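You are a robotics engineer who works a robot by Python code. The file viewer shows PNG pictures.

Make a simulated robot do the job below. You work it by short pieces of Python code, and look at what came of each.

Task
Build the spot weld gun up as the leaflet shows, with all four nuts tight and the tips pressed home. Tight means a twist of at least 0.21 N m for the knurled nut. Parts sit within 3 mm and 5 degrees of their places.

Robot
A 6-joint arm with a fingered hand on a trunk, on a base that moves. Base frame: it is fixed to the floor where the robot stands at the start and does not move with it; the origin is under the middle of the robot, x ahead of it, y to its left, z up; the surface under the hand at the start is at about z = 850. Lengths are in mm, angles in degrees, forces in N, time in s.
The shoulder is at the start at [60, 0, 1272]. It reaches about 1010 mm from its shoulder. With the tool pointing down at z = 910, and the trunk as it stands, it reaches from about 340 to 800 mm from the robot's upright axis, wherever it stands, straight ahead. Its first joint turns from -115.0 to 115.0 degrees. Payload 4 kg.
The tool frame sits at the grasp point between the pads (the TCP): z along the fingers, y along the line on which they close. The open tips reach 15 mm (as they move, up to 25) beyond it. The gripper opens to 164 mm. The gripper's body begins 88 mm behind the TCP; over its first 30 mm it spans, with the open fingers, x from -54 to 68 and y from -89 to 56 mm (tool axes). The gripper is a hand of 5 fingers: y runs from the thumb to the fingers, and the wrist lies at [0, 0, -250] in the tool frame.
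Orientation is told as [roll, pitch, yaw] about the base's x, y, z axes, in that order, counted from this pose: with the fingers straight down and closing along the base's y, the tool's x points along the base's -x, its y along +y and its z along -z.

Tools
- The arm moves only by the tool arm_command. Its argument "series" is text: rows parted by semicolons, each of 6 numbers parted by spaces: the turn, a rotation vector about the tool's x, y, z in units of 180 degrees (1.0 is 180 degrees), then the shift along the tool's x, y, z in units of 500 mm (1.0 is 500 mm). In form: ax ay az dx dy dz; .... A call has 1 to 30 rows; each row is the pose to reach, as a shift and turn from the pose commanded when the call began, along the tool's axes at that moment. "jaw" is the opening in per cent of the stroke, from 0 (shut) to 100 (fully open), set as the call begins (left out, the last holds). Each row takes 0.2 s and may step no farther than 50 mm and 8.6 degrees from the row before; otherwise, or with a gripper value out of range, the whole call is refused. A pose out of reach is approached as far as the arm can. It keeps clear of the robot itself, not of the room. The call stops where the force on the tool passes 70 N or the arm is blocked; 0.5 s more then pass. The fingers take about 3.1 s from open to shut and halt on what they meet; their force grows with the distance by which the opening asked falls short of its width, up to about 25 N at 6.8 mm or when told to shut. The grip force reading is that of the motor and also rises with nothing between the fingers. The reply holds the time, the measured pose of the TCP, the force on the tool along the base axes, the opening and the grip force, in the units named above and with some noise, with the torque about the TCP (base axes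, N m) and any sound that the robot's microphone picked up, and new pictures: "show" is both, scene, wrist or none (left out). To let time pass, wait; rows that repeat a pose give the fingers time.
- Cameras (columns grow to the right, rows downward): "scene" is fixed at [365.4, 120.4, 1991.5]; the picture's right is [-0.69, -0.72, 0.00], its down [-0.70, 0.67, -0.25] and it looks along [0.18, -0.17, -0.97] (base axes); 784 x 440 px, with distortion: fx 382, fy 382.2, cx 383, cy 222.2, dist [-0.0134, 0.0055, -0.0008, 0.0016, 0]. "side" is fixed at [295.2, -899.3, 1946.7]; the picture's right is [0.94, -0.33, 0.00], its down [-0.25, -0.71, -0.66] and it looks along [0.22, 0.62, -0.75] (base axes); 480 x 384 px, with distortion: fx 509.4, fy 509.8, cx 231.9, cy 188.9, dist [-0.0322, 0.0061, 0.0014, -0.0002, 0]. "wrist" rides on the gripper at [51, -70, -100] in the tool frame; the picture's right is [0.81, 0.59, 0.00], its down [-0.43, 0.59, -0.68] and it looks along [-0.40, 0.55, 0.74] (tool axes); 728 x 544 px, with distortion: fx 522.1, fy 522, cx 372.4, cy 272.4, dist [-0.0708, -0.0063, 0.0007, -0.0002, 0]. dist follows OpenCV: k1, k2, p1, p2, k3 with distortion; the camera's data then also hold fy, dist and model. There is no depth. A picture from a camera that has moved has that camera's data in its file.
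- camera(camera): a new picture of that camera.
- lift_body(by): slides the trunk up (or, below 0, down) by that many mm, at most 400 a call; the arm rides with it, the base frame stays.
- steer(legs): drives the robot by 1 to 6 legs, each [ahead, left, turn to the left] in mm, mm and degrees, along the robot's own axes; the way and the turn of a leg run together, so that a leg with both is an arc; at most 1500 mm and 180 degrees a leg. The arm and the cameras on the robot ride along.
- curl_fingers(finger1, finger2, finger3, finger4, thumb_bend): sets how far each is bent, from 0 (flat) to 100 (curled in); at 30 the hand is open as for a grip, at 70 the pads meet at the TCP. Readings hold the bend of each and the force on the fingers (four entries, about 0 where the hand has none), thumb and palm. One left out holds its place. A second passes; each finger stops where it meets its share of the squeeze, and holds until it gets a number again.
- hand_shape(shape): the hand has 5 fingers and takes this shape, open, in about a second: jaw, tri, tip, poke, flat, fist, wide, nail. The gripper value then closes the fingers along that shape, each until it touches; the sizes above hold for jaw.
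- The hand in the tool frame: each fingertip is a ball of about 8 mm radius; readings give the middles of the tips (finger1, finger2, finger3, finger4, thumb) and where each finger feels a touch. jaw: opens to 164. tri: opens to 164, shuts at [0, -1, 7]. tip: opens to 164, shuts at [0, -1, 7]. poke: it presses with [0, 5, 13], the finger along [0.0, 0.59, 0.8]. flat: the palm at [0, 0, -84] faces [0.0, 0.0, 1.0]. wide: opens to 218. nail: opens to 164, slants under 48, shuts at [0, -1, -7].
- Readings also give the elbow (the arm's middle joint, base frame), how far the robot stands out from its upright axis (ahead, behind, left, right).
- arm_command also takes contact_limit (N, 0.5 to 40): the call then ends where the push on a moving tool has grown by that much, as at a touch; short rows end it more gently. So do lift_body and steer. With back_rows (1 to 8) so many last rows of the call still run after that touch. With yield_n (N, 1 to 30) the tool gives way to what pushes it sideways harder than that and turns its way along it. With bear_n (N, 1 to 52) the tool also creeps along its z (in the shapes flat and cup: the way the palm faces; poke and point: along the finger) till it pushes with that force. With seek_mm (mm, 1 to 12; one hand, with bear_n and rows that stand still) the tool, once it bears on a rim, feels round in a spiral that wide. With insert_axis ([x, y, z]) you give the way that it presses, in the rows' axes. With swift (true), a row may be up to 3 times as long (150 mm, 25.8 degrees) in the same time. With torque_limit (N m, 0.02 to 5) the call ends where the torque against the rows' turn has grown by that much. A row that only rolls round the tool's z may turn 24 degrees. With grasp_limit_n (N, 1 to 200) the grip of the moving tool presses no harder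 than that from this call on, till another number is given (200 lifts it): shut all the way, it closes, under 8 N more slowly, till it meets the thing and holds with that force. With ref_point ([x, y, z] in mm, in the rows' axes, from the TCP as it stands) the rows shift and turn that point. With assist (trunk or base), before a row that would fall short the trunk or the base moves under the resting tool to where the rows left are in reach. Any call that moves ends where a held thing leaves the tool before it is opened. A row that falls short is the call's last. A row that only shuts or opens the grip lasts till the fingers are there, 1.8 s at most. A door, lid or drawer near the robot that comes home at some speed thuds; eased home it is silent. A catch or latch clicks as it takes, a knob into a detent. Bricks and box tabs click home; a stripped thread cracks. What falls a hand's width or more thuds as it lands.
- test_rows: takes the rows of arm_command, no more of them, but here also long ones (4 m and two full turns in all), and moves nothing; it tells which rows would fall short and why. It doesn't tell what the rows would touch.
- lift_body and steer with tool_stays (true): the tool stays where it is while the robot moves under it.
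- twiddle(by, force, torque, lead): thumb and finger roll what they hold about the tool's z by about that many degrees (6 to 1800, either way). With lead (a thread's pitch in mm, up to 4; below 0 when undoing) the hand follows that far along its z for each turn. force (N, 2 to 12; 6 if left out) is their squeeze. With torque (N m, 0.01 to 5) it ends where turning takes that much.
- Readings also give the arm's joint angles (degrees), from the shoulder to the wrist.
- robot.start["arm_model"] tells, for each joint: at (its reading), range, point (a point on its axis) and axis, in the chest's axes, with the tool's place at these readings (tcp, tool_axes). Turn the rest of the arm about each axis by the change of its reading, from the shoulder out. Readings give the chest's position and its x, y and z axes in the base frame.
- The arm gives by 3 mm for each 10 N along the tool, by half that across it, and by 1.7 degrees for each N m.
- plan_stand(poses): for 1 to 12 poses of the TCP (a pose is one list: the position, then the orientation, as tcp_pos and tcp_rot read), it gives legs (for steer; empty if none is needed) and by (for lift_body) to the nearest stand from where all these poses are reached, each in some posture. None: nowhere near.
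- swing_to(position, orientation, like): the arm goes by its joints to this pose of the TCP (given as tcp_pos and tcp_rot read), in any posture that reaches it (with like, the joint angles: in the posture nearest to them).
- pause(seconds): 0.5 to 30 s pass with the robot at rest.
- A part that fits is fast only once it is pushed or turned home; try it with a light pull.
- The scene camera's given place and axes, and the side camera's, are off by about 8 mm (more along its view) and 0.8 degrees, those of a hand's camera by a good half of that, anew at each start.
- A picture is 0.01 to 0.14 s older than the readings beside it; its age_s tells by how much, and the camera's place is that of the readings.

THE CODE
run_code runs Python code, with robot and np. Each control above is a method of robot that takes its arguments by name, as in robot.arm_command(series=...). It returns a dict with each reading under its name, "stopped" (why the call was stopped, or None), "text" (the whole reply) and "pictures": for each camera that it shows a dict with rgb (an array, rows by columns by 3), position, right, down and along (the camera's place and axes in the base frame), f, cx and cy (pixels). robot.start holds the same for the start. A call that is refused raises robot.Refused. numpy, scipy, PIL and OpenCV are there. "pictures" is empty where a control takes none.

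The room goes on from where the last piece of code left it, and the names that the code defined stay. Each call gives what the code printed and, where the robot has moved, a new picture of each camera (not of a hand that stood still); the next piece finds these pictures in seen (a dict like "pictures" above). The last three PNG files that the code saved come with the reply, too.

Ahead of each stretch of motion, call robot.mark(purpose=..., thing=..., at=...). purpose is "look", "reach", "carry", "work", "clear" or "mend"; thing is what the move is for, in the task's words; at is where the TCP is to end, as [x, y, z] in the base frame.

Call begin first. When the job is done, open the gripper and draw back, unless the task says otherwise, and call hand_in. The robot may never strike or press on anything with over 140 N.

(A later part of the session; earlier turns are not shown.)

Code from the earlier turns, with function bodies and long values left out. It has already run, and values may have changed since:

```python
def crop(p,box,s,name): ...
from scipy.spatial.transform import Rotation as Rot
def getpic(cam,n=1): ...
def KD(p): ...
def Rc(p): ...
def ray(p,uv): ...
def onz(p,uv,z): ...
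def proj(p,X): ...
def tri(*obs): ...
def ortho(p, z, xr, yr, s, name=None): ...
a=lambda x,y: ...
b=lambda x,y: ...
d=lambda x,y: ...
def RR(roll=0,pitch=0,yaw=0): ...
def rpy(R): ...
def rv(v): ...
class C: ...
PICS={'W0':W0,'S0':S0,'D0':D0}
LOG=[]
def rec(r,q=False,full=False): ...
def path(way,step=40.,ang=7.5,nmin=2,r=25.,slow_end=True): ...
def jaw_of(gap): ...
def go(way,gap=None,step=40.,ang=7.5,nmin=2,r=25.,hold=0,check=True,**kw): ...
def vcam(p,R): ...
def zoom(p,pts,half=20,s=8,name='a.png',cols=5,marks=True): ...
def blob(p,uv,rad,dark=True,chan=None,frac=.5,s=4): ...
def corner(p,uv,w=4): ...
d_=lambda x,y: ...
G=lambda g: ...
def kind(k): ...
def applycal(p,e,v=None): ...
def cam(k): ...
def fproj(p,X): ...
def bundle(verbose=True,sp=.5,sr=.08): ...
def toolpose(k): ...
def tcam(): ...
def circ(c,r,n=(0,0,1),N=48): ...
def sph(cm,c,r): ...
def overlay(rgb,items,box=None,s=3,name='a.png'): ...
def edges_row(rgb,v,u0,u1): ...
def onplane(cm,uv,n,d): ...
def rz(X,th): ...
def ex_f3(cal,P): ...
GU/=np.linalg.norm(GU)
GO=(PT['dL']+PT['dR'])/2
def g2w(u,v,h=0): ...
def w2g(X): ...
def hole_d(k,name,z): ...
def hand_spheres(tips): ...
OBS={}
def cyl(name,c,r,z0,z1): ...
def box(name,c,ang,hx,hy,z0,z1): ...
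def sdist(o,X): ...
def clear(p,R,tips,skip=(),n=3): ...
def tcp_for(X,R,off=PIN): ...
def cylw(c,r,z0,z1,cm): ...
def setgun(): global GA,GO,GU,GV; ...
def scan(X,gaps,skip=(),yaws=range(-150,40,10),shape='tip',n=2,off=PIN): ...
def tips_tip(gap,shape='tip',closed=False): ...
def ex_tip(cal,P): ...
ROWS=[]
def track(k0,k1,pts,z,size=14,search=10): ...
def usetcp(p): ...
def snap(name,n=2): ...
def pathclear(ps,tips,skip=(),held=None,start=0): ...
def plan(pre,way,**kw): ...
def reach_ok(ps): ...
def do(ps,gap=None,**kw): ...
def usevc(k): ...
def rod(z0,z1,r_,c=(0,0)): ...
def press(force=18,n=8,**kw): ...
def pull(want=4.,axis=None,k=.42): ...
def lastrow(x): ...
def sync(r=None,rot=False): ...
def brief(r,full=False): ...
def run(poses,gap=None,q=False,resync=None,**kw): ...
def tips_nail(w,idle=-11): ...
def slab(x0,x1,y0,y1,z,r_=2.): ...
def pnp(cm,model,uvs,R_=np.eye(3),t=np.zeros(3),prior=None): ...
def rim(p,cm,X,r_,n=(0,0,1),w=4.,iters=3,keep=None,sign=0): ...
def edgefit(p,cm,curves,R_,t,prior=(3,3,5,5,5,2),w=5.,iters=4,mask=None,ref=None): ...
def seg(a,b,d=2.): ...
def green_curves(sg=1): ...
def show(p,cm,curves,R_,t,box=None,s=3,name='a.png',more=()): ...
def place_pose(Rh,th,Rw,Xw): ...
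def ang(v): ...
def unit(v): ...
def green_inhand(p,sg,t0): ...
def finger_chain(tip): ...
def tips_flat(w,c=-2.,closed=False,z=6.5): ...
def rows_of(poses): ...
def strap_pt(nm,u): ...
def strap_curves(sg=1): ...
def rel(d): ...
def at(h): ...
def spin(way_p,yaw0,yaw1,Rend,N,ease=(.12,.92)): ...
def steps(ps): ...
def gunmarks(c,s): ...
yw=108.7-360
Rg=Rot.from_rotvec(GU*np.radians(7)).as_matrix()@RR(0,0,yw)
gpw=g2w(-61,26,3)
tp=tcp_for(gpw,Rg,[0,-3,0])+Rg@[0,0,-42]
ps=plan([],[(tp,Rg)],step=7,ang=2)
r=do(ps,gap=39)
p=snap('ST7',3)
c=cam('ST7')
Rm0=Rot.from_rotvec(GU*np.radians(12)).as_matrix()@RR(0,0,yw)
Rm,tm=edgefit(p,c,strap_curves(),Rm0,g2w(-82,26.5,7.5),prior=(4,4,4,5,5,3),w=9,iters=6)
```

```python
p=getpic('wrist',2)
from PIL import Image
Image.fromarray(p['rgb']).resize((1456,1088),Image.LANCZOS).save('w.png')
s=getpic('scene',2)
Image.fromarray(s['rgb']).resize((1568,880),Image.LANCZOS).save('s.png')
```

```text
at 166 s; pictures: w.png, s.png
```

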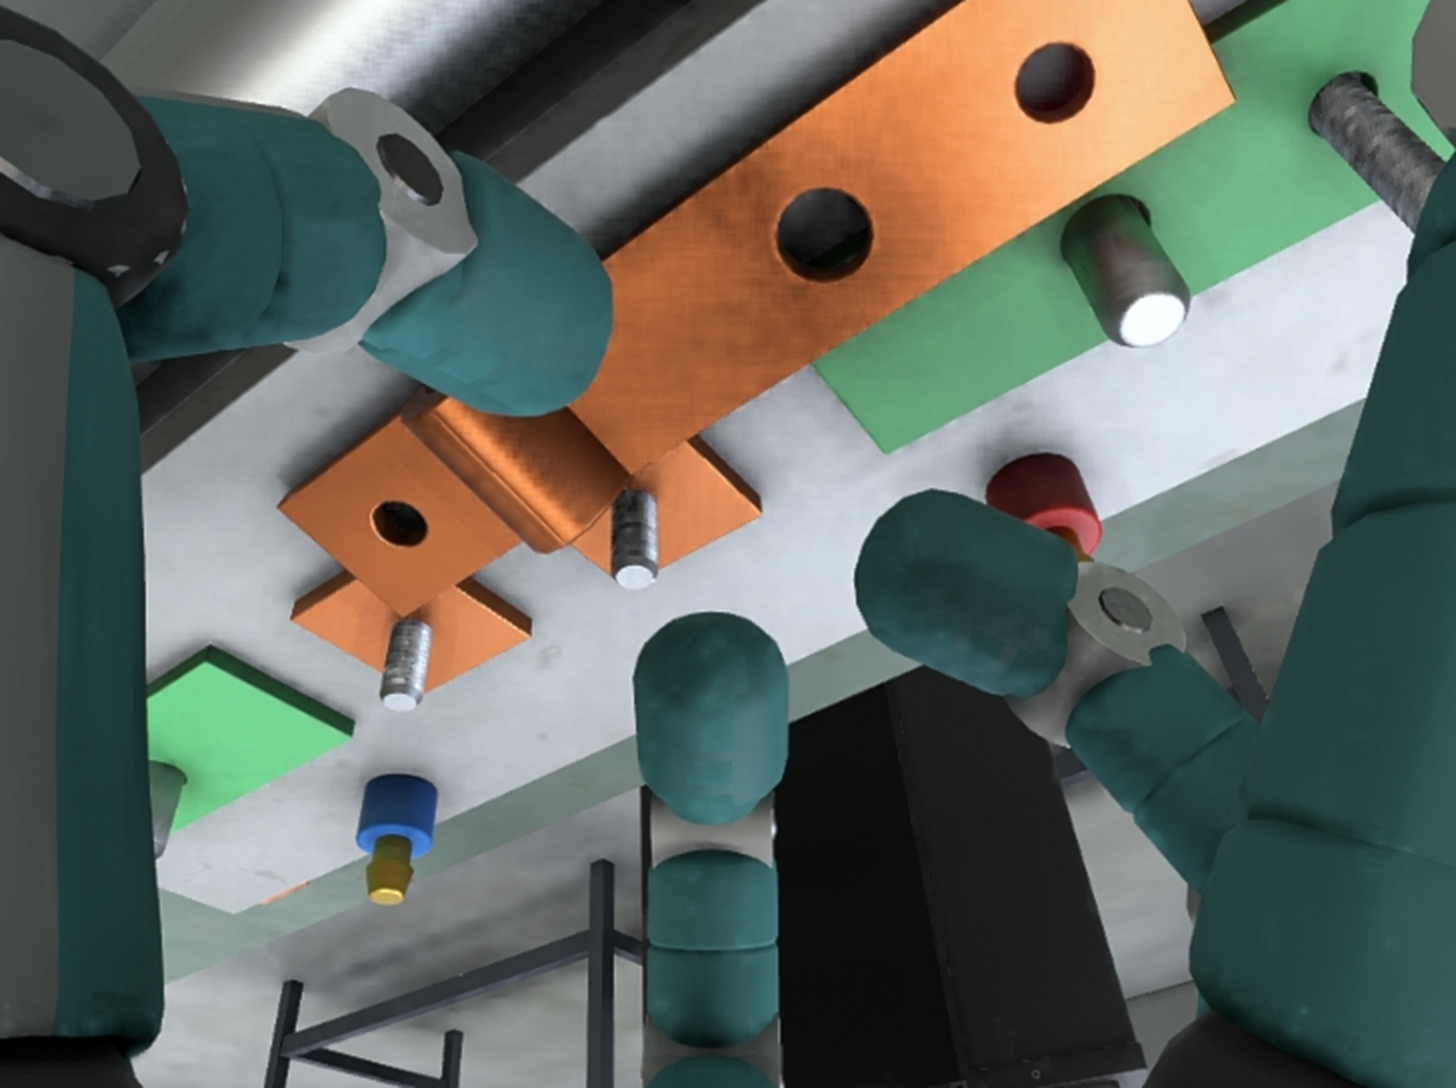

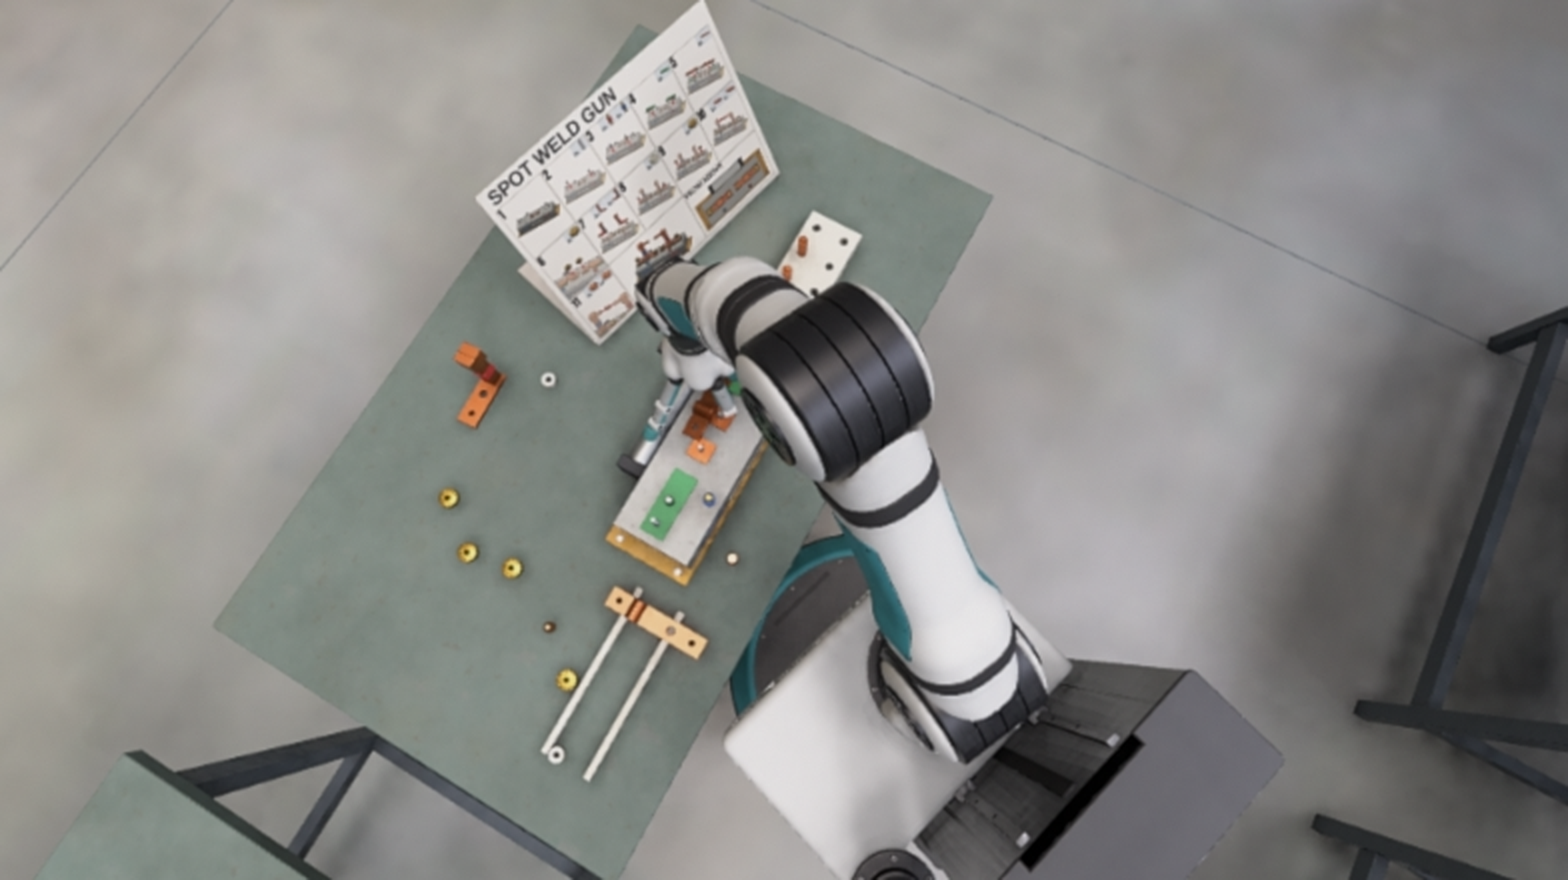

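```python
p=snap('ST8',3); c=cam('ST8')
print({k:v for k,v in p['reading'].items() if k!='text'})
R2,t2=edgefit(p,c,strap_curves(1),Rm,tm)
print('b',w2g(t2),'a',w2g(t2+R2@[-87,0,0]),'c',w2g(t2+R2@[35,0,0]), R2)
for x in (-102,-47,-21,0,53):
    print(x,[w2g(t2+R2@[x,y,z]).round(1) for y,z in((15,0),(-15,0),(15,4),(-15,4))])
show(p,c,strap_curves(1),R2,t2,None,2,'a.png',gunmarks(c,-1)+gunmarks(c,1))
```

```text
{'stopped': None, 'taken': ''}
edgefit n 268 rot [ 0.04  0.29 -0.09] t [668.03 -65.71 931.26] med 0.29 sd [0.15 0.52 0.1  0.13 0.07 0.24]
b [-82.66  26.75   7.78] a [ 4.29 23.69  8.33] c [-117.63   27.98    7.56] [[ 0.33 -0.92 -0.21]
 [-0.94 -0.32 -0.07]
 [-0.01  0.22 -0.98]]
-102 [array([18.7,  8.5, 11.7]), array([19.8, 37.8,  5.1]), array([18.7,  7.7,  7.8]), array([19.8, 36.9,  1.2])]
-47 [array([-36.2,  10.5,  11.4]), array([-35.2,  39.7,   4.8]), array([-36.2,   9.6,   7.5]), array([-35.2,  38.8,   0.9])]
-21 [array([-62.2,  11.4,  11.2]), array([-61.1,  40.6,   4.6]), array([-62.2,  10.5,   7.3]), array([-61.1,  39.7,   0.7])]
0 [array([-83.2,  12.1,  11.1]), array([-82.1,  41.4,   4.5]), array([-83.2,  11.2,   7.2]), array([-82.1,  40.5,   0.6])]
53 [array([-136.2,   14. ,   10.8]), array([-135.1,   43.2,    4.1]), array([-136.2,   13.1,    6.9]), array([-135.1,   42.3,    0.2])]
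at 166 s; pictures: a.png
```

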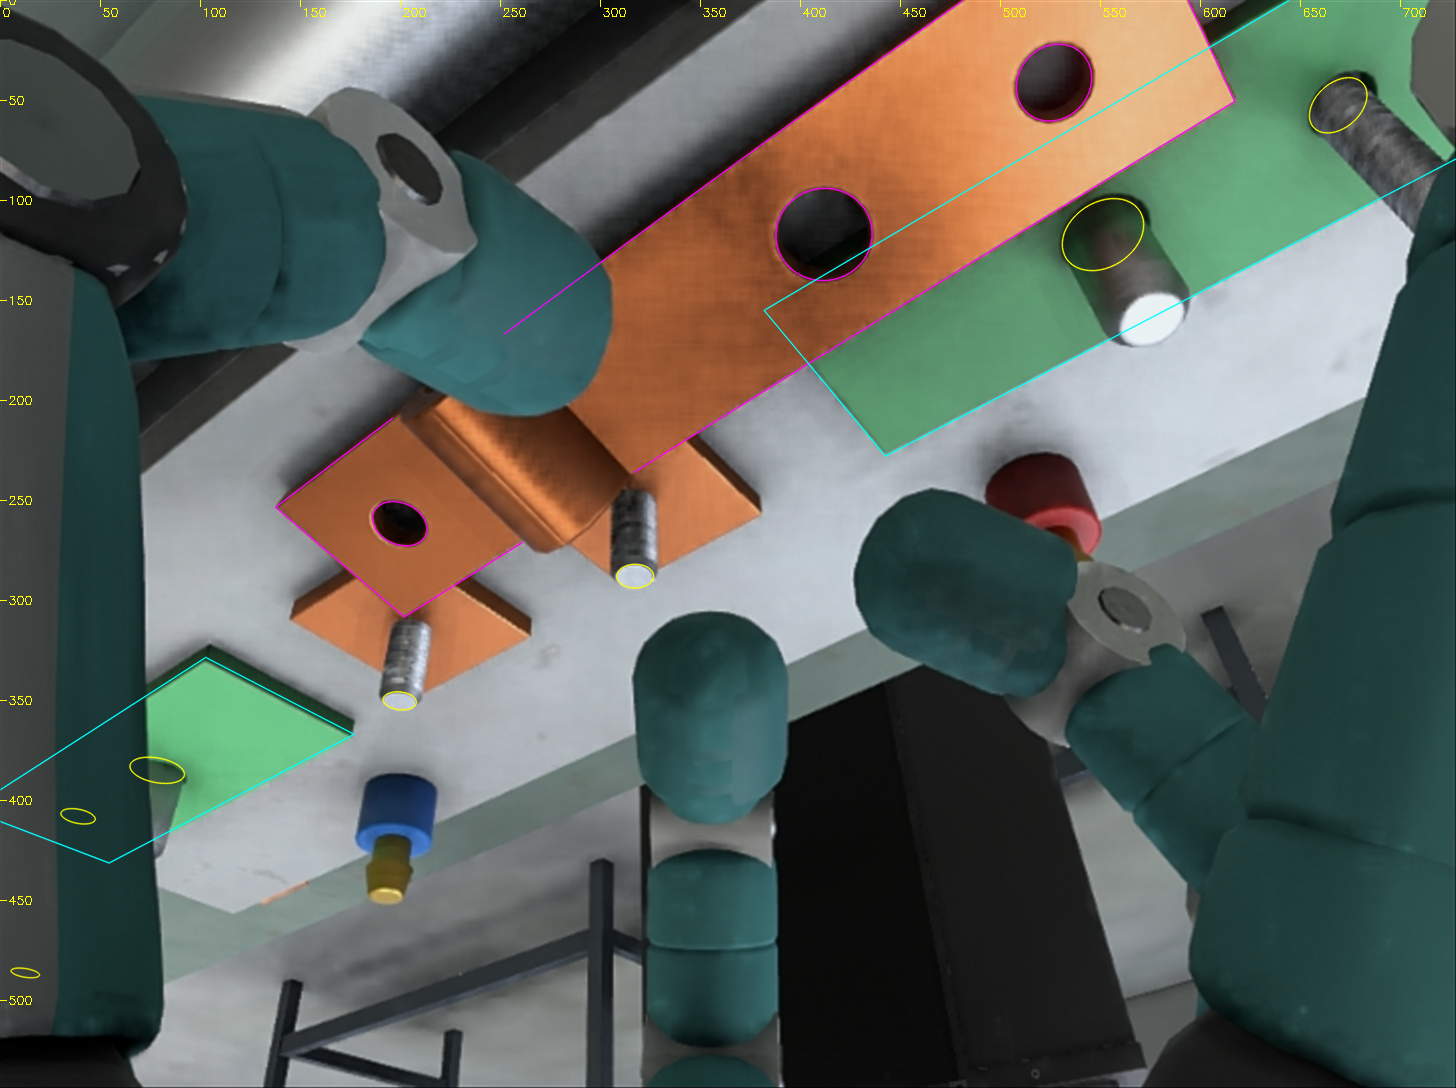

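```python
for i,r in enumerate(ROWS):
    x=r['r']
    if x['t']>95: print(i,round(x['t'],1),len(r['poses']),r['kw'],np.round(x['tcp_pos'],1),np.round(x['tcp_rot'],1),x['ft_force'],x['finger_gap'],x.get('shape'),x['stopped'], x.get('finger forces'))
print([k for k in C.last.keys()])
for x in LOG[-12:]: print(x['text'].replace('\n',' | ')[:700]); print()
```

```text
0.1], [-15.2, 13.8, -0.7], -, [-1.5, -24.3, -1.3]] | joint angles: [-17.3, 33.8, 0.0, 126.3, 0.6, 21.7, -0.7] | elbow: [429.2, 66.9, 1543.4] | joints allow a turn about the tool's z of: [170.0, -170.0] | trunk travel left (down, up): [-800.0, 190.0] | robot x, y, heading: [14

t: 146.1 | tcp_pos: [586.7, 119.1, 981.7] | tcp_rot: [-2.3, -0.1, -72.6] | ft_force: [0.7, 0.0, -0.5] | torque: [-0.04, 0.0, 0.01] | finger_gap: 50.1 | gripper_force: 0.2 | shape: nail | bend: [4.0, 61.0, 62.0, 0.0, 52.0] | finger forces: [0.1, 0.1, 0.0, 0.0, 0.0, 0.0] | fingertips: [[109.8, -34.9, -7.9], [19.1, 26.4, -5.9], [-19.3, 26.5, -6.0], [-112.9, -37.3, -11.7], [0.1, -32.6, -6.1]] | joint angles: [-17.5, 25.0, 0.0, 127.9, -0.1, 29.3, 0.1] | elbow: [385.9, 54.6, 1575.1] | joints allow a turn about the tool's z of: [170.0, -170.0] | trunk travel left (down, up): [-800.0, 190.0] | robot x, y, heading: [149.7, -1.9, 0.2] | stands out: [520.0, 331.0, 308.0, 308.0] | chest position: [151.7

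t: 147.4 | tcp_pos: [587.8, 154.9, 981.6] | tcp_rot: [-2.3, -0.1, -72.5] | ft_force: [0.9, -1.0, -0.1] | torque: [0.02, -0.02, -0.03] | finger_gap: 50.1 | gripper_force: 0.1 | shape: nail | bend: [4.0, 61.0, 62.0, 0.0, 52.0] | finger forces: [0.0, 0.0, 0.0, 0.0, 0.0, 0.0] | fingertips: [[109.8, -34.9, -7.9], [19.1, 26.4, -5.9], [-19.3, 26.5, -6.0], [-112.9, -37.3, -11.7], [0.1, -32.6, -6.1]] | joint angles: [-17.6, 25.0, 0.0, 127.9, -0.1, 29.4, 0.2] | elbow: [386.6, 90.7, 1574.3] | trunk travel left (down, up): [-800.0, 190.0] | robot x, y, heading: [151.2, 38.1, 0.2] | stands out: [520.0, 331.0, 309.0, 311.0] | chest position: [151.9, 36.8, 1270.9] | chest axes: [[1.0, 0.0, -0.0012], [0.0, 

t: 148.3 | tcp_pos: [587.6, 154.6, 983.7] | tcp_rot: [-2.3, -0.1, -72.6] | ft_force: [-0.2, -0.1, 0.0] | torque: [0.0, 0.0, 0.0] | finger_gap: 152.8 | gripper_force: 0.1 | shape: tip | bend: [4.0, 31.0, 31.0, 0.0, 33.0] | finger forces: [0.0, 0.0, 0.0, 0.0, 0.0, 0.0] | fingertips: [[109.8, -34.9, -7.9], [51.5, 71.8, 6.7], [-51.5, 70.4, 6.5], [-112.9, -37.3, -11.7], [0.5, -87.0, 7.1]] | joint angles: [-17.5, 24.9, 0.0, 127.9, -0.1, 29.4, 0.1] | elbow: [386.6, 90.7, 1574.3] | trunk travel left (down, up): [-800.0, 190.0] | robot x, y, heading: [151.2, 38.1, 0.2] | stands out: [532.0, 331.0, 309.0, 311.0] | chest position: [151.8, 36.3, 1270.9] | chest axes: [[1.0, 0.0, -0.0012], [0.0, 1.0, -0.

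t: 151.7 | tcp_pos: [464.7, 313.4, 924.6] | tcp_rot: [-0.1, 0.1, 17.5] | ft_force: [0.9, -0.3, -0.7] | torque: [-0.02, -0.01, 0.02] | finger_gap: 43.3 | gripper_force: 0.1 | shape: tip | bend: [7.0, 59.0, 60.0, 0.0, 59.0] | finger forces: [0.0, 0.0, 0.1, 0.0, 0.0, 0.0] | fingertips: [[108.7, -34.4, -6.9], [17.6, 24.1, 6.9], [-16.6, 24.8, 7.2], [-113.0, -37.0, -10.8], [-0.2, -30.2, 5.9]] | joint angles: [-47.4, 31.9, 0.0, 131.2, 0.0, 16.8, -60.0] | elbow: [357.9, 196.4, 1550.7] | joints allow a turn about the tool's z of: [230.0, -110.0] | trunk travel left (down, up): [-800.0, 190.0] | robot x, y, heading: [151.2, 38.1, 0.2] | stands out: [444.0, 331.0, 348.0, 311.0] | chest position: [152.1

t: 152.8 | tcp_pos: [465.7, 310.4, 889.6] | tcp_rot: [-0.1, 0.1, 16.9] | ft_force: [0.6, -0.6, -0.8] | torque: [-0.03, -0.01, -0.02] | finger_gap: 43.3 | gripper_force: 0.0 | shape: tip | bend: [0.0, 59.0, 60.0, 0.0, 59.0] | finger forces: [0.0, 0.0, 0.1, 0.1, 0.0, 0.0] | fingertips: [[112.0, -36.1, -10.9], [17.6, 24.1, 6.9], [-16.6, 24.8, 7.2], [-113.0, -37.0, -10.8], [-0.2, -30.2, 5.9]] | joint angles: [-47.2, 38.0, 0.0, 129.4, 0.1, 12.6, -59.8] | elbow: [379.4, 215.5, 1526.6] | joints allow a turn about the tool's z of: [230.0, -110.0] | trunk travel left (down, up): [-800.0, 190.0] | robot x, y, heading: [151.2, 38.1, 0.2] | stands out: [445.0, 331.0, 346.0, 311.0] | chest position: [152

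t: 154.0 | tcp_pos: [465.6, 311.9, 870.5] | tcp_rot: [-0.1, 0.1, 16.9] | ft_force: [0.5, 0.0, 0.0] | torque: [0.02, 0.02, 0.02] | finger_gap: 43.3 | gripper_force: 0.0 | shape: tip | bend: [0.0, 59.0, 60.0, 0.0, 59.0] | finger forces: [0.0, 0.0, 0.0, 0.0, 0.1, 0.1] | fingertips: [[113.0, -36.0, -10.8], [17.6, 24.1, 6.9], [-16.6, 24.8, 7.2], [-113.0, -37.0, -10.8], [-0.2, -30.2, 5.9]] | joint angles: [-47.3, 41.1, 0.0, 128.1, 0.1, 10.9, -59.7] | elbow: [387.8, 226.3, 1510.7] | joints allow a turn about the tool's z of: [230.0, -110.0] | trunk travel left (down, up): [-800.0, 190.0] | robot x, y, heading: [151.2, 38.1, 0.2] | stands out: [445.0, 331.0, 348.0, 311.0] | chest position: [152.3, 3

t: 155.1 | tcp_pos: [465.5, 311.7, 870.4] | tcp_rot: [-0.1, 0.1, 16.9] | ft_force: [-0.9, 0.1, -0.4] | mean force: [0.14, -0.06, 0.36] | torque: [-0.02, 0.02, 0.0] | finger_gap: 29.1 | gripper_force: 18.0 | shape: tip | bend: [9.0, 65.0, 64.0, 0.0, 62.0] | finger forces: [0.0, 5.4, 6.4, 0.0, 12.1, 0.0] | fingertips: [[109.1, -35.6, -8.6], [11.2, 17.1, 5.9], [-10.5, 16.6, 6.2], [-110.6, -35.0, -8.7], [-0.2, -24.2, 7.0]] | touch: [-, [11.2, 11.5, 5.8], [-10.3, 10.5, 5.9], -, [-0.3, -19.2, 6.1]] | joint angles: [-47.3, 41.1, 0.0, 128.1, 0.0, 10.9, -59.6] | elbow: [387.8, 226.3, 1510.7] | joints allow a turn about the tool's z of: [230.0, -110.0] | trunk travel left (down, up): [-800.0, 190.0] |

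t: 156.4 | tcp_pos: [465.6, 312.7, 889.1] | tcp_rot: [-0.1, 0.1, 16.9] | ft_force: [-0.3, 0.3, -1.3] | torque: [-0.05, -0.04, 0.02] | finger_gap: 28.6 | gripper_force: 18.3 | shape: tip | bend: [27.0, 65.0, 65.0, 16.0, 62.0] | finger forces: [0.0, 9.4, 9.5, 0.1, 18.8, 0.1] | fingertips: [[89.4, -29.3, 5.0], [10.9, 16.0, 5.7], [-9.9, 16.3, 5.9], [-100.0, -32.7, -0.4], [-0.2, -24.2, 7.0]] | touch: [-, [11.5, 11.0, 6.2], [-9.9, 10.7, 6.3], -, [-0.5, -19.3, 5.8]] | joint angles: [-47.3, 38.0, 0.0, 129.3, 0.1, 12.8, -59.7] | elbow: [381.7, 216.4, 1527.6] | joints allow a turn about the tool's z of: [230.0, -110.0] | trunk travel left (down, up): [-800.0, 190.0] | robot x, y, heading: [151.2, 38.1

t: 162.5 | tcp_pos: [632.7, -53.8, 1015.0] | tcp_rot: [0.2, 0.3, 116.3] | ft_force: [-0.2, 0.1, -1.1] | torque: [0.0, 0.0, 0.03] | finger_gap: 8.7 | gripper_force: 0.1 | shape: tip | bend: [0.0, 67.0, 67.0, 4.0, 69.0] | finger forces: [0.0, 0.1, 0.1, 0.0, 0.0, 0.1] | fingertips: [[111.9, -35.6, -10.0], [7.6, 12.0, 5.6], [-8.3, 11.0, 6.0], [-110.4, -35.8, -10.0], [0.5, -15.1, 6.7]] | joint angles: [11.9, 23.2, 0.0, 123.3, -0.6, 33.4, 142.3] | elbow: [385.1, 0.0, 1581.0] | joints allow a turn about the tool's z of: [30.0, -310.0] | trunk travel left (down, up): [-800.0, 190.0] | robot x, y, heading: [151.2, 38.1, 0.2] | stands out: [597.0, 331.0, 309.0, 311.0] | chest position: [151.9, 36.0, 1

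t: 163.5 | tcp_pos: [632.6, -55.1, 1015.1] | tcp_rot: [0.2, 0.3, 116.3] | ft_force: [0.0, -0.1, -0.1] | torque: [0.01, -0.01, -0.03] | finger_gap: 154.5 | gripper_force: 0.0 | shape: nail | bend: [0.0, 33.0, 31.0, 0.0, 32.0] | finger forces: [0.0, 0.0, 0.0, 0.0, 0.1, 0.0] | fingertips: [[113.4, -37.0, -11.1], [49.2, 66.7, 9.8], [-50.4, 71.7, 7.6], [-110.7, -36.1, -9.1], [-0.7, -85.3, 9.3]] | joint angles: [11.9, 23.2, 0.0, 123.2, -0.5, 33.5, 142.2] | elbow: [385.1, 0.0, 1581.0] | trunk travel left (down, up): [-800.0, 190.0] | robot x, y, heading: [151.2, 38.1, 0.2] | stands out: [598.0, 331.0, 309.0, 311.0] | chest position: [151.2, 35.8, 1271.3] | chest axes: [[1.0, 0.0, -0.0013], [0.0, 1.

t: 166.2 | tcp_pos: [663.2, -45.1, 968.6] | tcp_rot: [6.9, 0.0, 108.7] | ft_force: [-0.2, -0.7, 0.3] | torque: [0.01, 0.01, 0.01] | finger_gap: 48.0 | gripper_force: 0.2 | shape: nail | bend: [0.0, 65.0, 65.0, 0.0, 50.0] | finger forces: [0.0, 0.1, 0.0, 0.1, 0.0, 0.0] | fingertips: [[113.4, -37.0, -11.1], [17.6, 22.4, -6.5], [-17.6, 22.7, -8.0], [-110.7, -36.1, -9.1], [-0.6, -30.4, -7.0]] | joint angles: [8.4, 35.1, 0.0, 112.4, -5.0, 38.7, 157.0] | elbow: [443.4, -0.2, 1538.0] | joints allow a turn about the tool's z of: [10.0, -330.0] | trunk travel left (down, up): [-800.0, 190.0] | robot x, y, heading: [151.2, 38.1, 0.2] | stands out: [637.0, 331.0, 309.0, 311.0] | chest position: [151.6,
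at 166 s; pictures: none, as the robot has not moved
```

```python
for i,r in enumerate(ROWS):
    x=r['r']
    if 100<x['t']<147: print(i,round(x['t'],1),len(r['poses']),{k:round(v,1) if isinstance(v,float) else v for k,v in r['kw'].items()},np.round(x['tcp_pos'],1),x['ft_force'],x['finger_gap'],x.get('shape'),(x['stopped'] or '')[:30], x.get('finger forces'), x.get('touch'))
print([k for k in C.last.keys()])
```

```text
40 100.8 18 {'contact_limit': 2.2} [ 658.6 -105.9  932.4] [0.6, -2.1, -0.3] 93.5 fingers stopped in row 16: the force o [0.0, 2.9, 3.0, 0.1, 6.3, 0.0] [None, [14.9, 13.1, -1.3], [-15.2, 13.3, -0.8], None, [-1.7, -24.9, 1.0]]
41 102.3 6 {'contact_limit': 3.5} [ 659.6 -107.2  925.8] [-1.4, -0.2, 1.0] 93.5 fingers stopped in row 5: the force on [0.1, 3.2, 3.2, 0.0, 8.2, 0.0] [None, [14.8, 13.6, -0.9], [-15.3, 12.7, -0.5], None, [0.2, -25.3, 0.4]]
42 105.2 7 {'jaw': 32.9} [ 657.8 -105.4  982.9] [-0.9, -0.6, 0.4] 54.3 nail  [0.0, 0.0, 0.0, 0.1, 0.0, 0.0] None
43 108.4 13 {'jaw': 32.3} [798.5 226.8 883.9] [-0.1, -0.3, 1.0] 54.3 nail  [0.0, 0.0, 0.0, 0.0, 0.0, 0.1] None
44 109.9 5 {} [809.3 225.2 863.3] [-0.6, 0.4, 0.1] 54.3 nail  [0.0, 0.0, 0.0, 0.1, 0.1, 0.0] None
45 111.6 7 {'contact_limit': 3} [807.3 224.3 854.3] [0.7, 0.4, 0.2] 53.7 nail stopped in row 6: the force on [0.0, 0.1, 0.3, 0.1, 0.1, 0.0] None
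46 114.1 3 {'bear_n': 3, 'grasp_limit_n': 7, 'jaw': 0.0} [806.5 224.8 855.8] [-0.1, 0.6, 7.0] 4.6 nail  [0.0, 0.0, 0.0, 0.0, 0.0, 0.1] None
47 115.9 2 {} [806.6 224.2 860.4] [0.6, -0.3, -0.1] 100.3 fingers  [0.0, 0.0, 0.1, 0.0, 0.0, 0.1] None
48 117.1 1 {'jaw': 29.3} [806.9 224.2 860.5] [0.6, 0.1, -0.5] 48.5 nail  [0.1, 0.0, 0.0, 0.0, 0.0, 0.1] None
49 117.9 3 {} [802.8 217.  859.5] [-0.3, 0.5, -0.2] 48.5 nail  [0.1, 0.1, 0.0, 0.0, 0.1, 0.0] None
50 119.9 7 {'contact_limit': 3} [803.4 216.4 850.4] [0.7, 0.4, 1.0] 48.3 nail stopped in row 7: the force on [0.0, 0.9, 0.0, 0.1, 0.2, 0.0] [None, [14.0, 23.9, 0.0], None, None, None]
51 121.0 3 {'bear_n': 3.5} [803.7 216.5 850.2] [-0.5, 0.8, 5.3] 48.7 nail  [0.0, 1.2, 1.9, 0.0, 2.0, 0.0] [None, [16.7, 22.2, 0.6], [-16.6, 22.7, 0.1], None, [0.4, -28.6, 0.0]]
52 121.9 2 {'bear_n': 3.5, 'grasp_limit_n': 6, 'jaw': 0.0} [804.6 216.8 850.9] [0.0, -0.4, 2.3] 39.3 nail  [0.3, 2.5, 2.8, 0.1, 4.6, 0.0] [None, [15.3, 17.1, -1.6], [-15.4, 16.8, -0.8], None, [-0.3, -22.4, -5.6]]
53 124.8 16 {} [784.  213.2 937.8] [0.3, -0.6, -0.2] 98.2 fingers stopped in row 8: the held thi [0.1, 0.0, 0.0, 0.1, 0.1, 0.0] None
54 126.5 7 {'jaw': 29.3} [782.1 210.2 863. ] [0.6, -0.5, -0.4] 48.3 nail  [0.0, 0.0, 0.0, 0.0, 0.1, 0.1] None
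55 128.8 8 {'contact_limit': 4} [783.6 210.4 850.5] [0.0, -0.3, 1.6] 48.3 nail stopped in row 8: the force on [0.0, 0.3, 0.2, 0.1, 0.8, 0.1] [None, [17.5, 21.6, -0.3], None, None, [-0.1, -29.5, -1.1]]
56 129.9 3 {'bear_n': 5} [783.1 210.3 849.8] [-0.6, 1.6, 5.1] 48.6 nail  [0.1, 2.0, 1.5, 0.0, 1.8, 0.0] [None, [16.8, 22.7, 0.3], [-17.4, 21.9, 0.2], None, [0.3, -27.8, 0.1]]
57 131.1 3 {'bear_n': 5, 'grasp_limit_n': 9, 'jaw': 0.0} [782.5 210.1 848.7] [-0.2, 0.5, 2.9] 41.5 nail  [1.7, 2.5, 2.3, 0.9, 4.9, 0.1] [[108.6, -35.7, -0.3], [15.8, 15.2, -2.3], [-14.9, 14.3, -1.8], [-108.9, -34.9, -1.1], [0.4, -23.8, -4.7]]
58 133.2 4 {} [782.3 210.8 861.7] [-0.2, 0.7, 0.1] 93.7 fingers  [0.0, 3.2, 3.0, 0.1, 6.4, 0.0] [None, [14.1, 14.1, -0.5], [-14.9, 13.7, -1.3], None, [-1.1, -24.2, -1.2]]
59 137.3 18 {} [589.5 119.  978. ] [0.3, -0.6, -0.2] 93.8 fingers  [0.1, 3.1, 3.1, 0.1, 6.6, 0.0] [None, [14.9, 14.3, -0.4], [-15.2, 14.3, -1.1], None, [-1.4, -24.3, -0.9]]
60 138.2 3 {} [589.  120.6 971. ] [-0.3, -0.4, -1.0] 93.8 fingers  [0.0, 3.2, 3.1, 0.0, 6.5, 0.0] [None, [14.7, 14.3, -1.8], [-15.4, 14.2, -0.6], None, [-1.2, -23.8, -1.6]]
61 142.6 19 {'contact_limit': 2.5} [588.9 120.  925.4] [0.1, -0.2, -0.7] 93.8 fingers stopped in row 19: the force o [0.1, 3.3, 3.3, 0.0, 6.7, 0.0] [None, [14.6, 13.6, -0.1], [-15.2, 13.8, -0.7], None, [-1.5, -24.3, -1.3]]
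62 146.1 7 {'jaw': 30.5} [586.7 119.1 981.7] [0.7, 0.0, -0.5] 50.1 nail  [0.1, 0.1, 0.0, 0.0, 0.0, 0.0] None
['stopped', 'text', 't', 'tcp_pos', 'tcp_rot', 'ft_force', 'torque', 'finger_gap', 'gripper_force', 'shape', 'bend', 'finger forces', 'fingertips', 'joint angles', 'elbow', "joints allow a turn about the tool's z of", 'trunk travel left (down, up)', 'robot x, y, heading', 'stands out', 'chest position', 'chest axes', 'pictures']
at 166 s; pictures: none, as the robot has not moved
```

```python
Rm,tm=R2,t2
Rn=RR(*C.last['tcp_rot']); 
Rg=C.R.copy()
# strap centre (mid thickness) at x=-21
Xc=tm+Rm@[-21,0,2]
def pose_for(dz):
    P=Xc-Rg@np.array([0,-3.0,dz]); return P
for dz in(-3,-3.5,-4):
    P=pose_for(dz); print(dz,w2g(P),'thumb nail',w2g(P+Rg@[0,-23,0]),'f2',w2g(P+Rg@[13.5,18,0]),'f3',w2g(P+Rg@[-13.5,18,0]))
    print(clear(P,Rg,tips_nail(39),skip=('gun',),n=5))
print(C.p,C.last['tcp_pos'])
for x in LOG:
    if 136<x['t']<138: print(x['fingertips'],x['touch'])
```

```text
-3 [-61.75  22.23   3.35] thumb nail [-61.15  45.05   0.55] f2 [-75.72   4.72   5.5 ] f3 [-48.73   4.02   5.59]
[(-4.5, 'cylinder', 'f5.2'), (-0.5, 'padR', 'f3.2'), (0.4, 'cstudR', 'f3.2'), (0.4, 'greenR', 'f2.2'), (11.0, 'dowR', 'f2.1')]
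-3.5 [-61.75  22.17   2.85] thumb nail [-61.15  44.99   0.05] f2 [-75.72   4.66   5.  ] f3 [-48.73   3.96   5.09]
[(-5.0, 'cylinder', 'f5.2'), (-1.0, 'padR', 'f3.2'), (-0.1, 'greenR', 'f2.2'), (0.4, 'cstudR', 'f3.2'), (10.9, 'dowR', 'f2.1')]
-4 [-61.75  22.1    2.36] thumb nail [-61.15  44.93  -0.44] f2 [-75.72   4.59   4.51] f3 [-48.73   3.89   4.59]
[(-5.5, 'cylinder', 'f5.2'), (-1.4, 'padR', 'f3.2'), (-0.6, 'greenR', 'f2.2'), (0.4, 'cstudR', 'f3.2'), (10.9, 'dowR', 'f2.1')]
[663.08 -44.87 968.57] [663.2, -45.1, 968.6]
[[109.5, -34.8, -7.1], [13.7, 20.9, -8.5], [-13.9, 20.8, -7.8], [-114.7, -37.0, -13.7], [-0.8, -29.5, -7.8]] [None, [14.9, 14.3, -0.4], [-15.2, 14.3, -1.1], None, [-1.4, -24.3, -0.9]]
at 166 s; pictures: none, as the robot has not moved
```

```python
Xc=tm+Rm@[-19.8,0,2]
P=Xc-Rg@np.array([0,-3.6,-3.6]); print(w2g(P))
robot.mark(purpose='mend',thing='copper strap (right), regrip after it slipped',at=P.round(1).tolist())
ax=Rg[:,2]
r=go([(P-ax*9,Rg)],nmin=3,step=16)
print(r['fingertips'],r['finger_gap'])
p=snap('ST9',2); c=cam('ST9'); R2,t2=edgefit(p,c,strap_curves(1),Rm,tm)
Rt=RR(*r['tcp_rot']); pt=np.array(r['tcp_pos'])
print('strap in tool',[ (Rt.T@(t2+R2@q-pt)).round(1) for q in ([-19.8,15,0],[-19.8,-15,0],[-19.8,15,4],[-19.8,-15,4])])
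show(p,c,strap_curves(1),R2,t2,None,2,'a.png',gunmarks(c,-1))
```

```text
[-62.97  21.6    2.82]
t=167.5 pos [657.4, -49.2, 934.7] rot [6.9, 0.0, 108.7] F [-0.1, 0.3, -0.6] T [-0.01, 0.01, 0.04] gap 39.1 gf 0.1 ff [0.1, 0.0, 0.0, 0.0, 0.1, 0.0]
    miss [-0.9 -1.1 -0.5] [-0.1 -0.2  0. ]
[[112.5, -36.0, -9.5], [16.9, 21.9, -8.3], [-16.4, 21.9, -7.8], [-113.3, -37.1, -10.6], [0.5, -28.3, -6.2]] 39.1
edgefit n 278 rot [-0.26  0.18  0.06] t [667.49 -65.69 931.93] med 0.28 sd [0.09 0.32 0.08 0.1  0.07 0.14]
strap in tool [array([-0.8, 10.5,  0.6]), array([ -1.1, -19.3,   3.8]), array([-0.8, 11. ,  4.6]), array([ -1.1, -18.9,   7.8])]
at 167 s; pictures: scene, wrist, side, a.png
```

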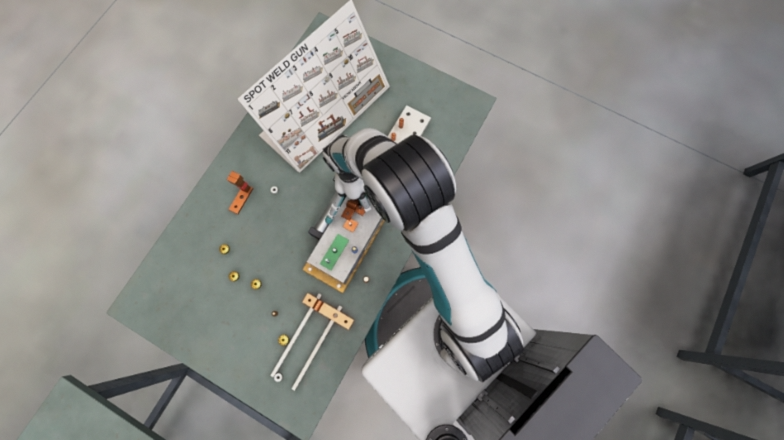

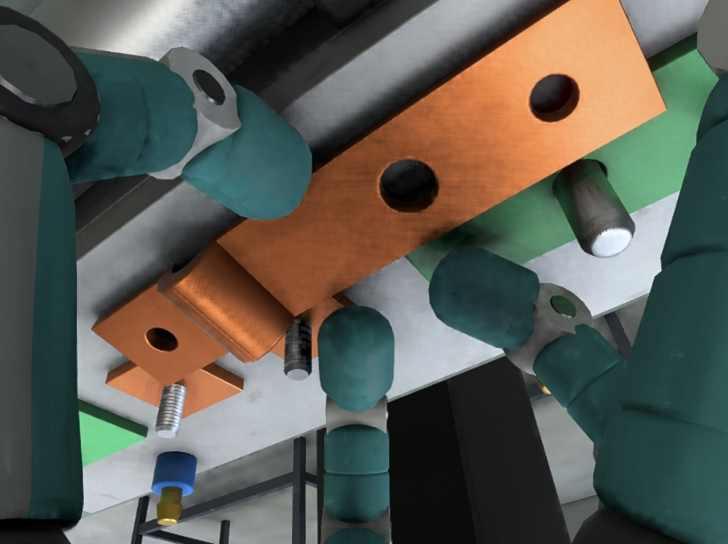

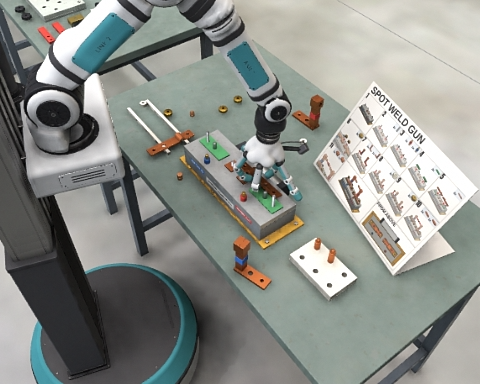

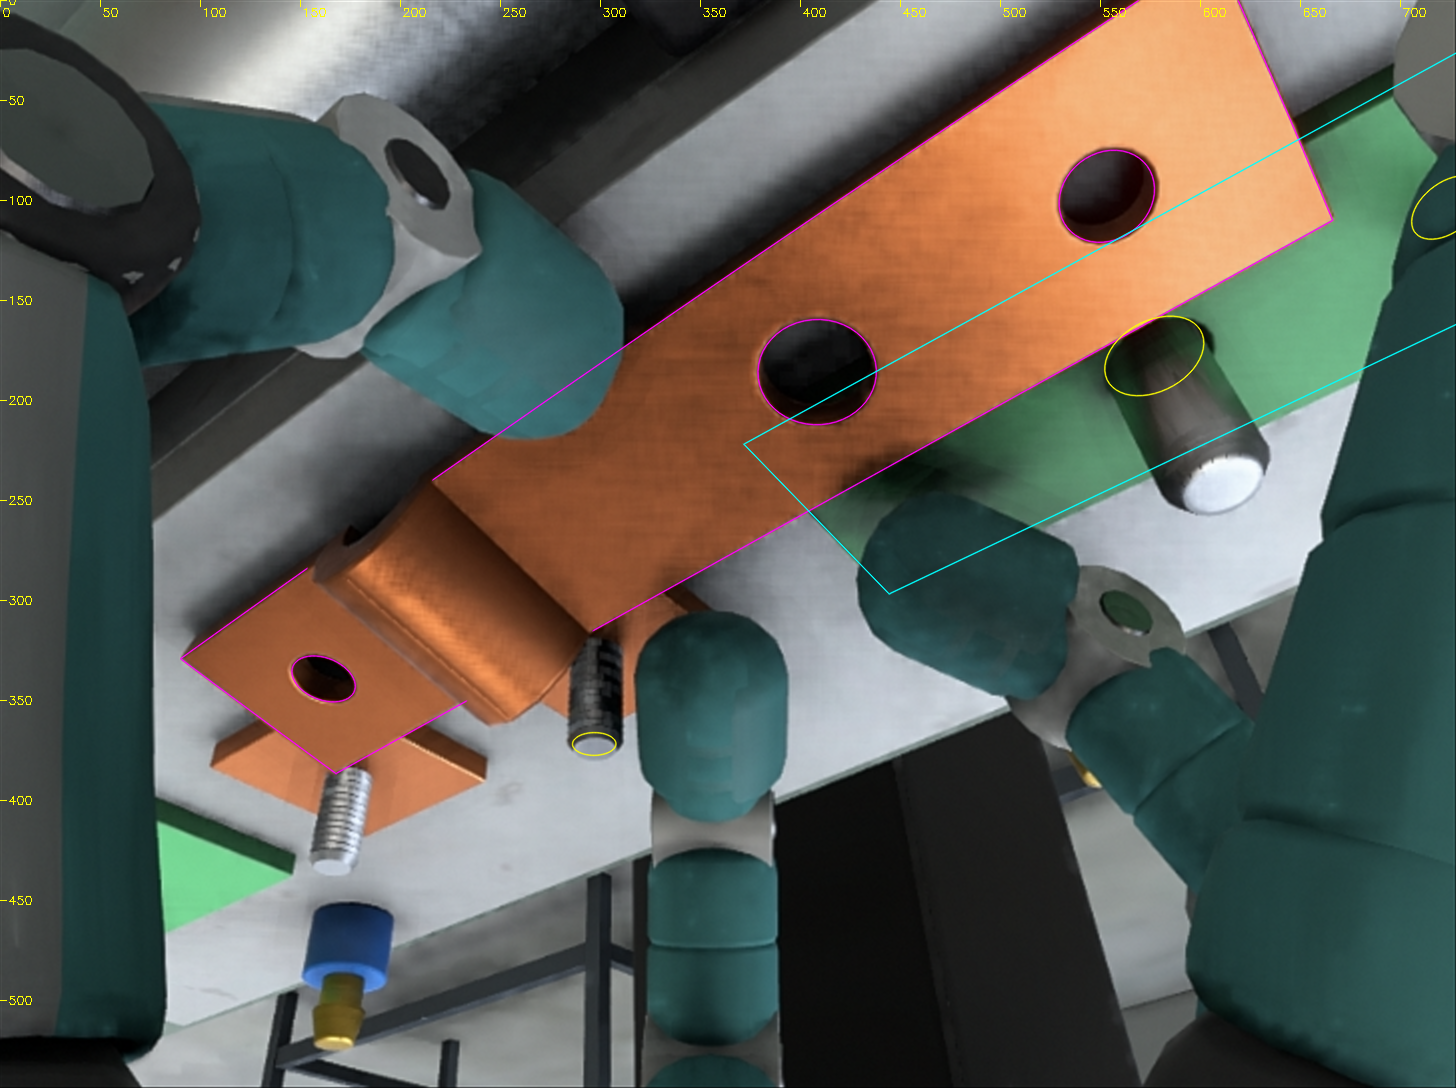

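```python
p0=C.p.copy(); ax=C.R[:,2]; sh=C.R@np.array([0,-.4,0])
ps=[(p0+sh+ax*d,C.R) for d in(2.5,4.8,6.5,7.8,8.8,9.6)]
r=run(ps,contact_limit=3.5,resync=False)
print(r['stopped'],r.get('touch'),r['fingertips'],w2g(r['tcp_pos']))
r=press(4,3)
print(r.get('touch'),r['finger forces'],w2g(r['tcp_pos']))
p=snap('ST10',2); c=cam('ST10'); R2,t2=edgefit(p,c,strap_curves(1),Rm,tm)
Rt=RR(*r['tcp_rot']); pt=np.array(r['tcp_pos'])
print('strap in tool',[ (Rt.T@(t2+R2@q-pt)).round(1) for q in ([-19.8,15,0],[-19.8,-15,0],[-19.8,15,4],[-19.8,-15,4])])
```

```text
t=169.0 pos [660.3, -49.2, 927.9] rot [6.9, -0.3, 108.7] F [0.8, -1.0, 2.9] T [0.0, -0.03, 0.0] gap 39.2 gf 0.1 ff [0.1, 0.4, 0.0, 0.1, 1.9, 0.0]
    touch : [None, [16.8, 15.1, -0.6], None, None, [-0.5, -28.3, -0.5]]
    miss [ 3.1 -0.4  2.5] [ 0.1 -0.1  0. ]
None [None, [16.8, 15.1, -0.6], None, None, [-0.5, -28.3, -0.5]] [[113.2, -36.2, -10.5], [16.9, 21.9, -8.3], [-16.4, 21.9, -7.8], [-113.3, -37.1, -10.6], [0.6, -26.1, -8.5]] [-64.6   24.24   4.42]
t=170.1 pos [660.0, -49.4, 927.9] rot [6.9, -0.3, 108.7] F [-0.5, 0.2, 3.2] T [-0.03, -0.03, -0.02] gap 38.7 gf 0.1 ff [0.1, 1.1, 0.1, 0.0, 2.2, 0.1]
    mean force : [0.56, 0.11, 3.38]
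    touch : [None, [16.3, 14.3, 0.0], None, None, [-0.1, -27.8, 0.1]]
    miss [ 2.8 -0.6  2.5] [ 0.1 -0.1  0. ]
[None, [16.3, 14.3, 0.0], None, None, [-0.1, -27.8, 0.1]] [0.1, 1.1, 0.1, 0.0, 2.2, 0.1] [-64.7   23.9    4.42]
edgefit n 286 rot [-0.42  0.43  0.09] t [670.67 -65.66 932.46] med 0.29 sd [0.08 0.27 0.07 0.08 0.05 0.11]
strap in tool [array([-0.9, 10.8, -6.8]), array([ -1.1, -19. ,  -3.5]), array([-0.8, 11.3, -2.8]), array([ -1.1, -18.6,   0.5])]
at 170 s; pictures: scene, wrist, side
```

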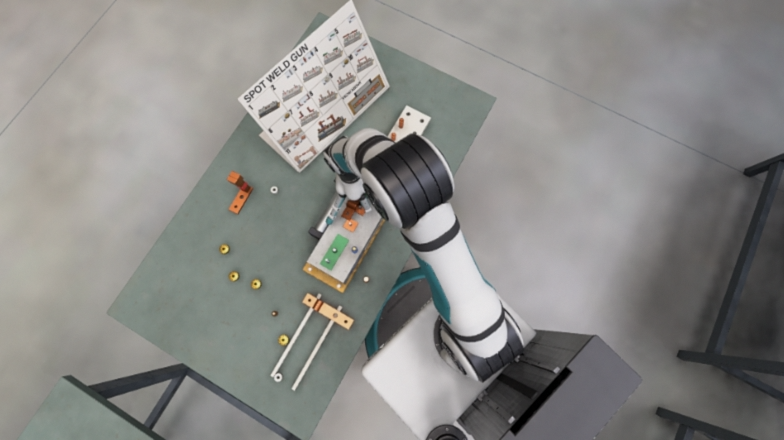

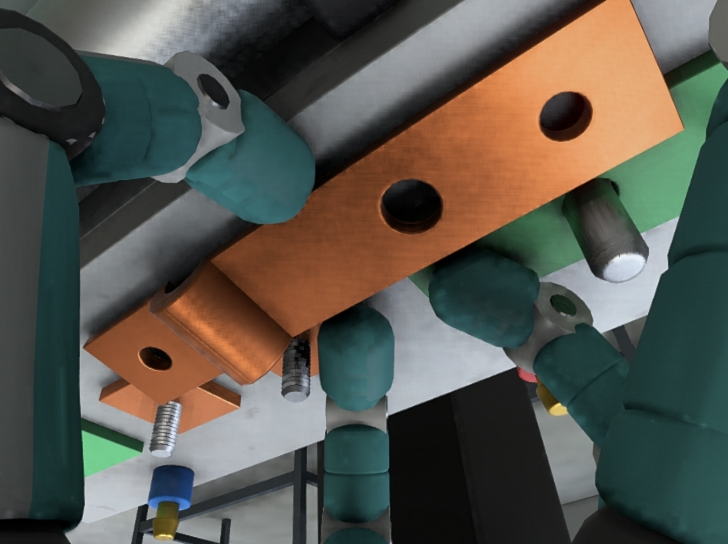

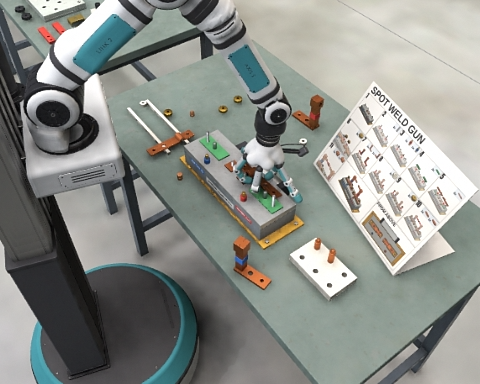

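```python
r=run([(C.p,C.R)]*3,gap=0,bear_n=4,grasp_limit_n=11)
print(r.get('touch'),r['fingertips'],r['finger forces'],w2g(r['tcp_pos']))
p=snap('ST11',2); c=cam('ST11'); R3,t3=edgefit(p,c,strap_curves(1),R2,t2,prior=(6,3,5,5,5,3),w=8)
Rt=RR(*r['tcp_rot']); pt=np.array(r['tcp_pos'])
print('strap in tool',[ (Rt.T@(t3+R3@q-pt)).round(1) for q in ([-19.8,15,0],[-19.8,-15,0],[-19.8,15,4],[-19.8,-15,4])])
show(p,c,strap_curves(1),R3,t3,None,2,'a.png')
```

```text
t=171.6 pos [660.5, -49.0, 928.4] rot [6.7, -0.6, 108.8] F [0.6, 0.6, 5.7] T [0.21, -0.1, 0.1] gap 30.4 gf 5.1 ff [1.4, 2.9, 2.3, 2.8, 4.4, 0.0]
    mean force : [0.71, 0.58, 4.35]
    touch : [[105.4, -28.9, -1.4], [13.4, 11.7, -6.1], [-12.9, 11.6, -7.7], [-106.3, -35.4, 1.3], [0.3, -17.7, -3.6]]
    miss [ 3.1 -0.3  1.2] [ 0.5 -0.1  0.1]
[[105.4, -28.9, -1.4], [13.4, 11.7, -6.1], [-12.9, 11.6, -7.7], [-106.3, -35.4, 1.3], [0.3, -17.7, -3.6]] [[107.1, -34.9, -5.2], [13.3, 18.2, -7.8], [-12.9, 18.1, -7.9], [-107.0, -34.5, -4.6], [-0.6, -23.1, -8.1]] [1.4, 2.9, 2.3, 2.8, 4.4, 0.0] [-64.46  24.49   4.92]
edgefit n 275 rot [-0.28  0.56 -0.54] t [669.89 -65.89 932.69] med 0.32 sd [0.09 0.3  0.08 0.09 0.06 0.12]
strap in tool [array([-0.9, 11.9, -6.6]), array([ -0.8, -17.8,  -2.8]), array([-0.8, 12.4, -2.6]), array([ -0.7, -17.3,   1.2])]
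at 172 s; pictures: scene, wrist, side, a.png
```

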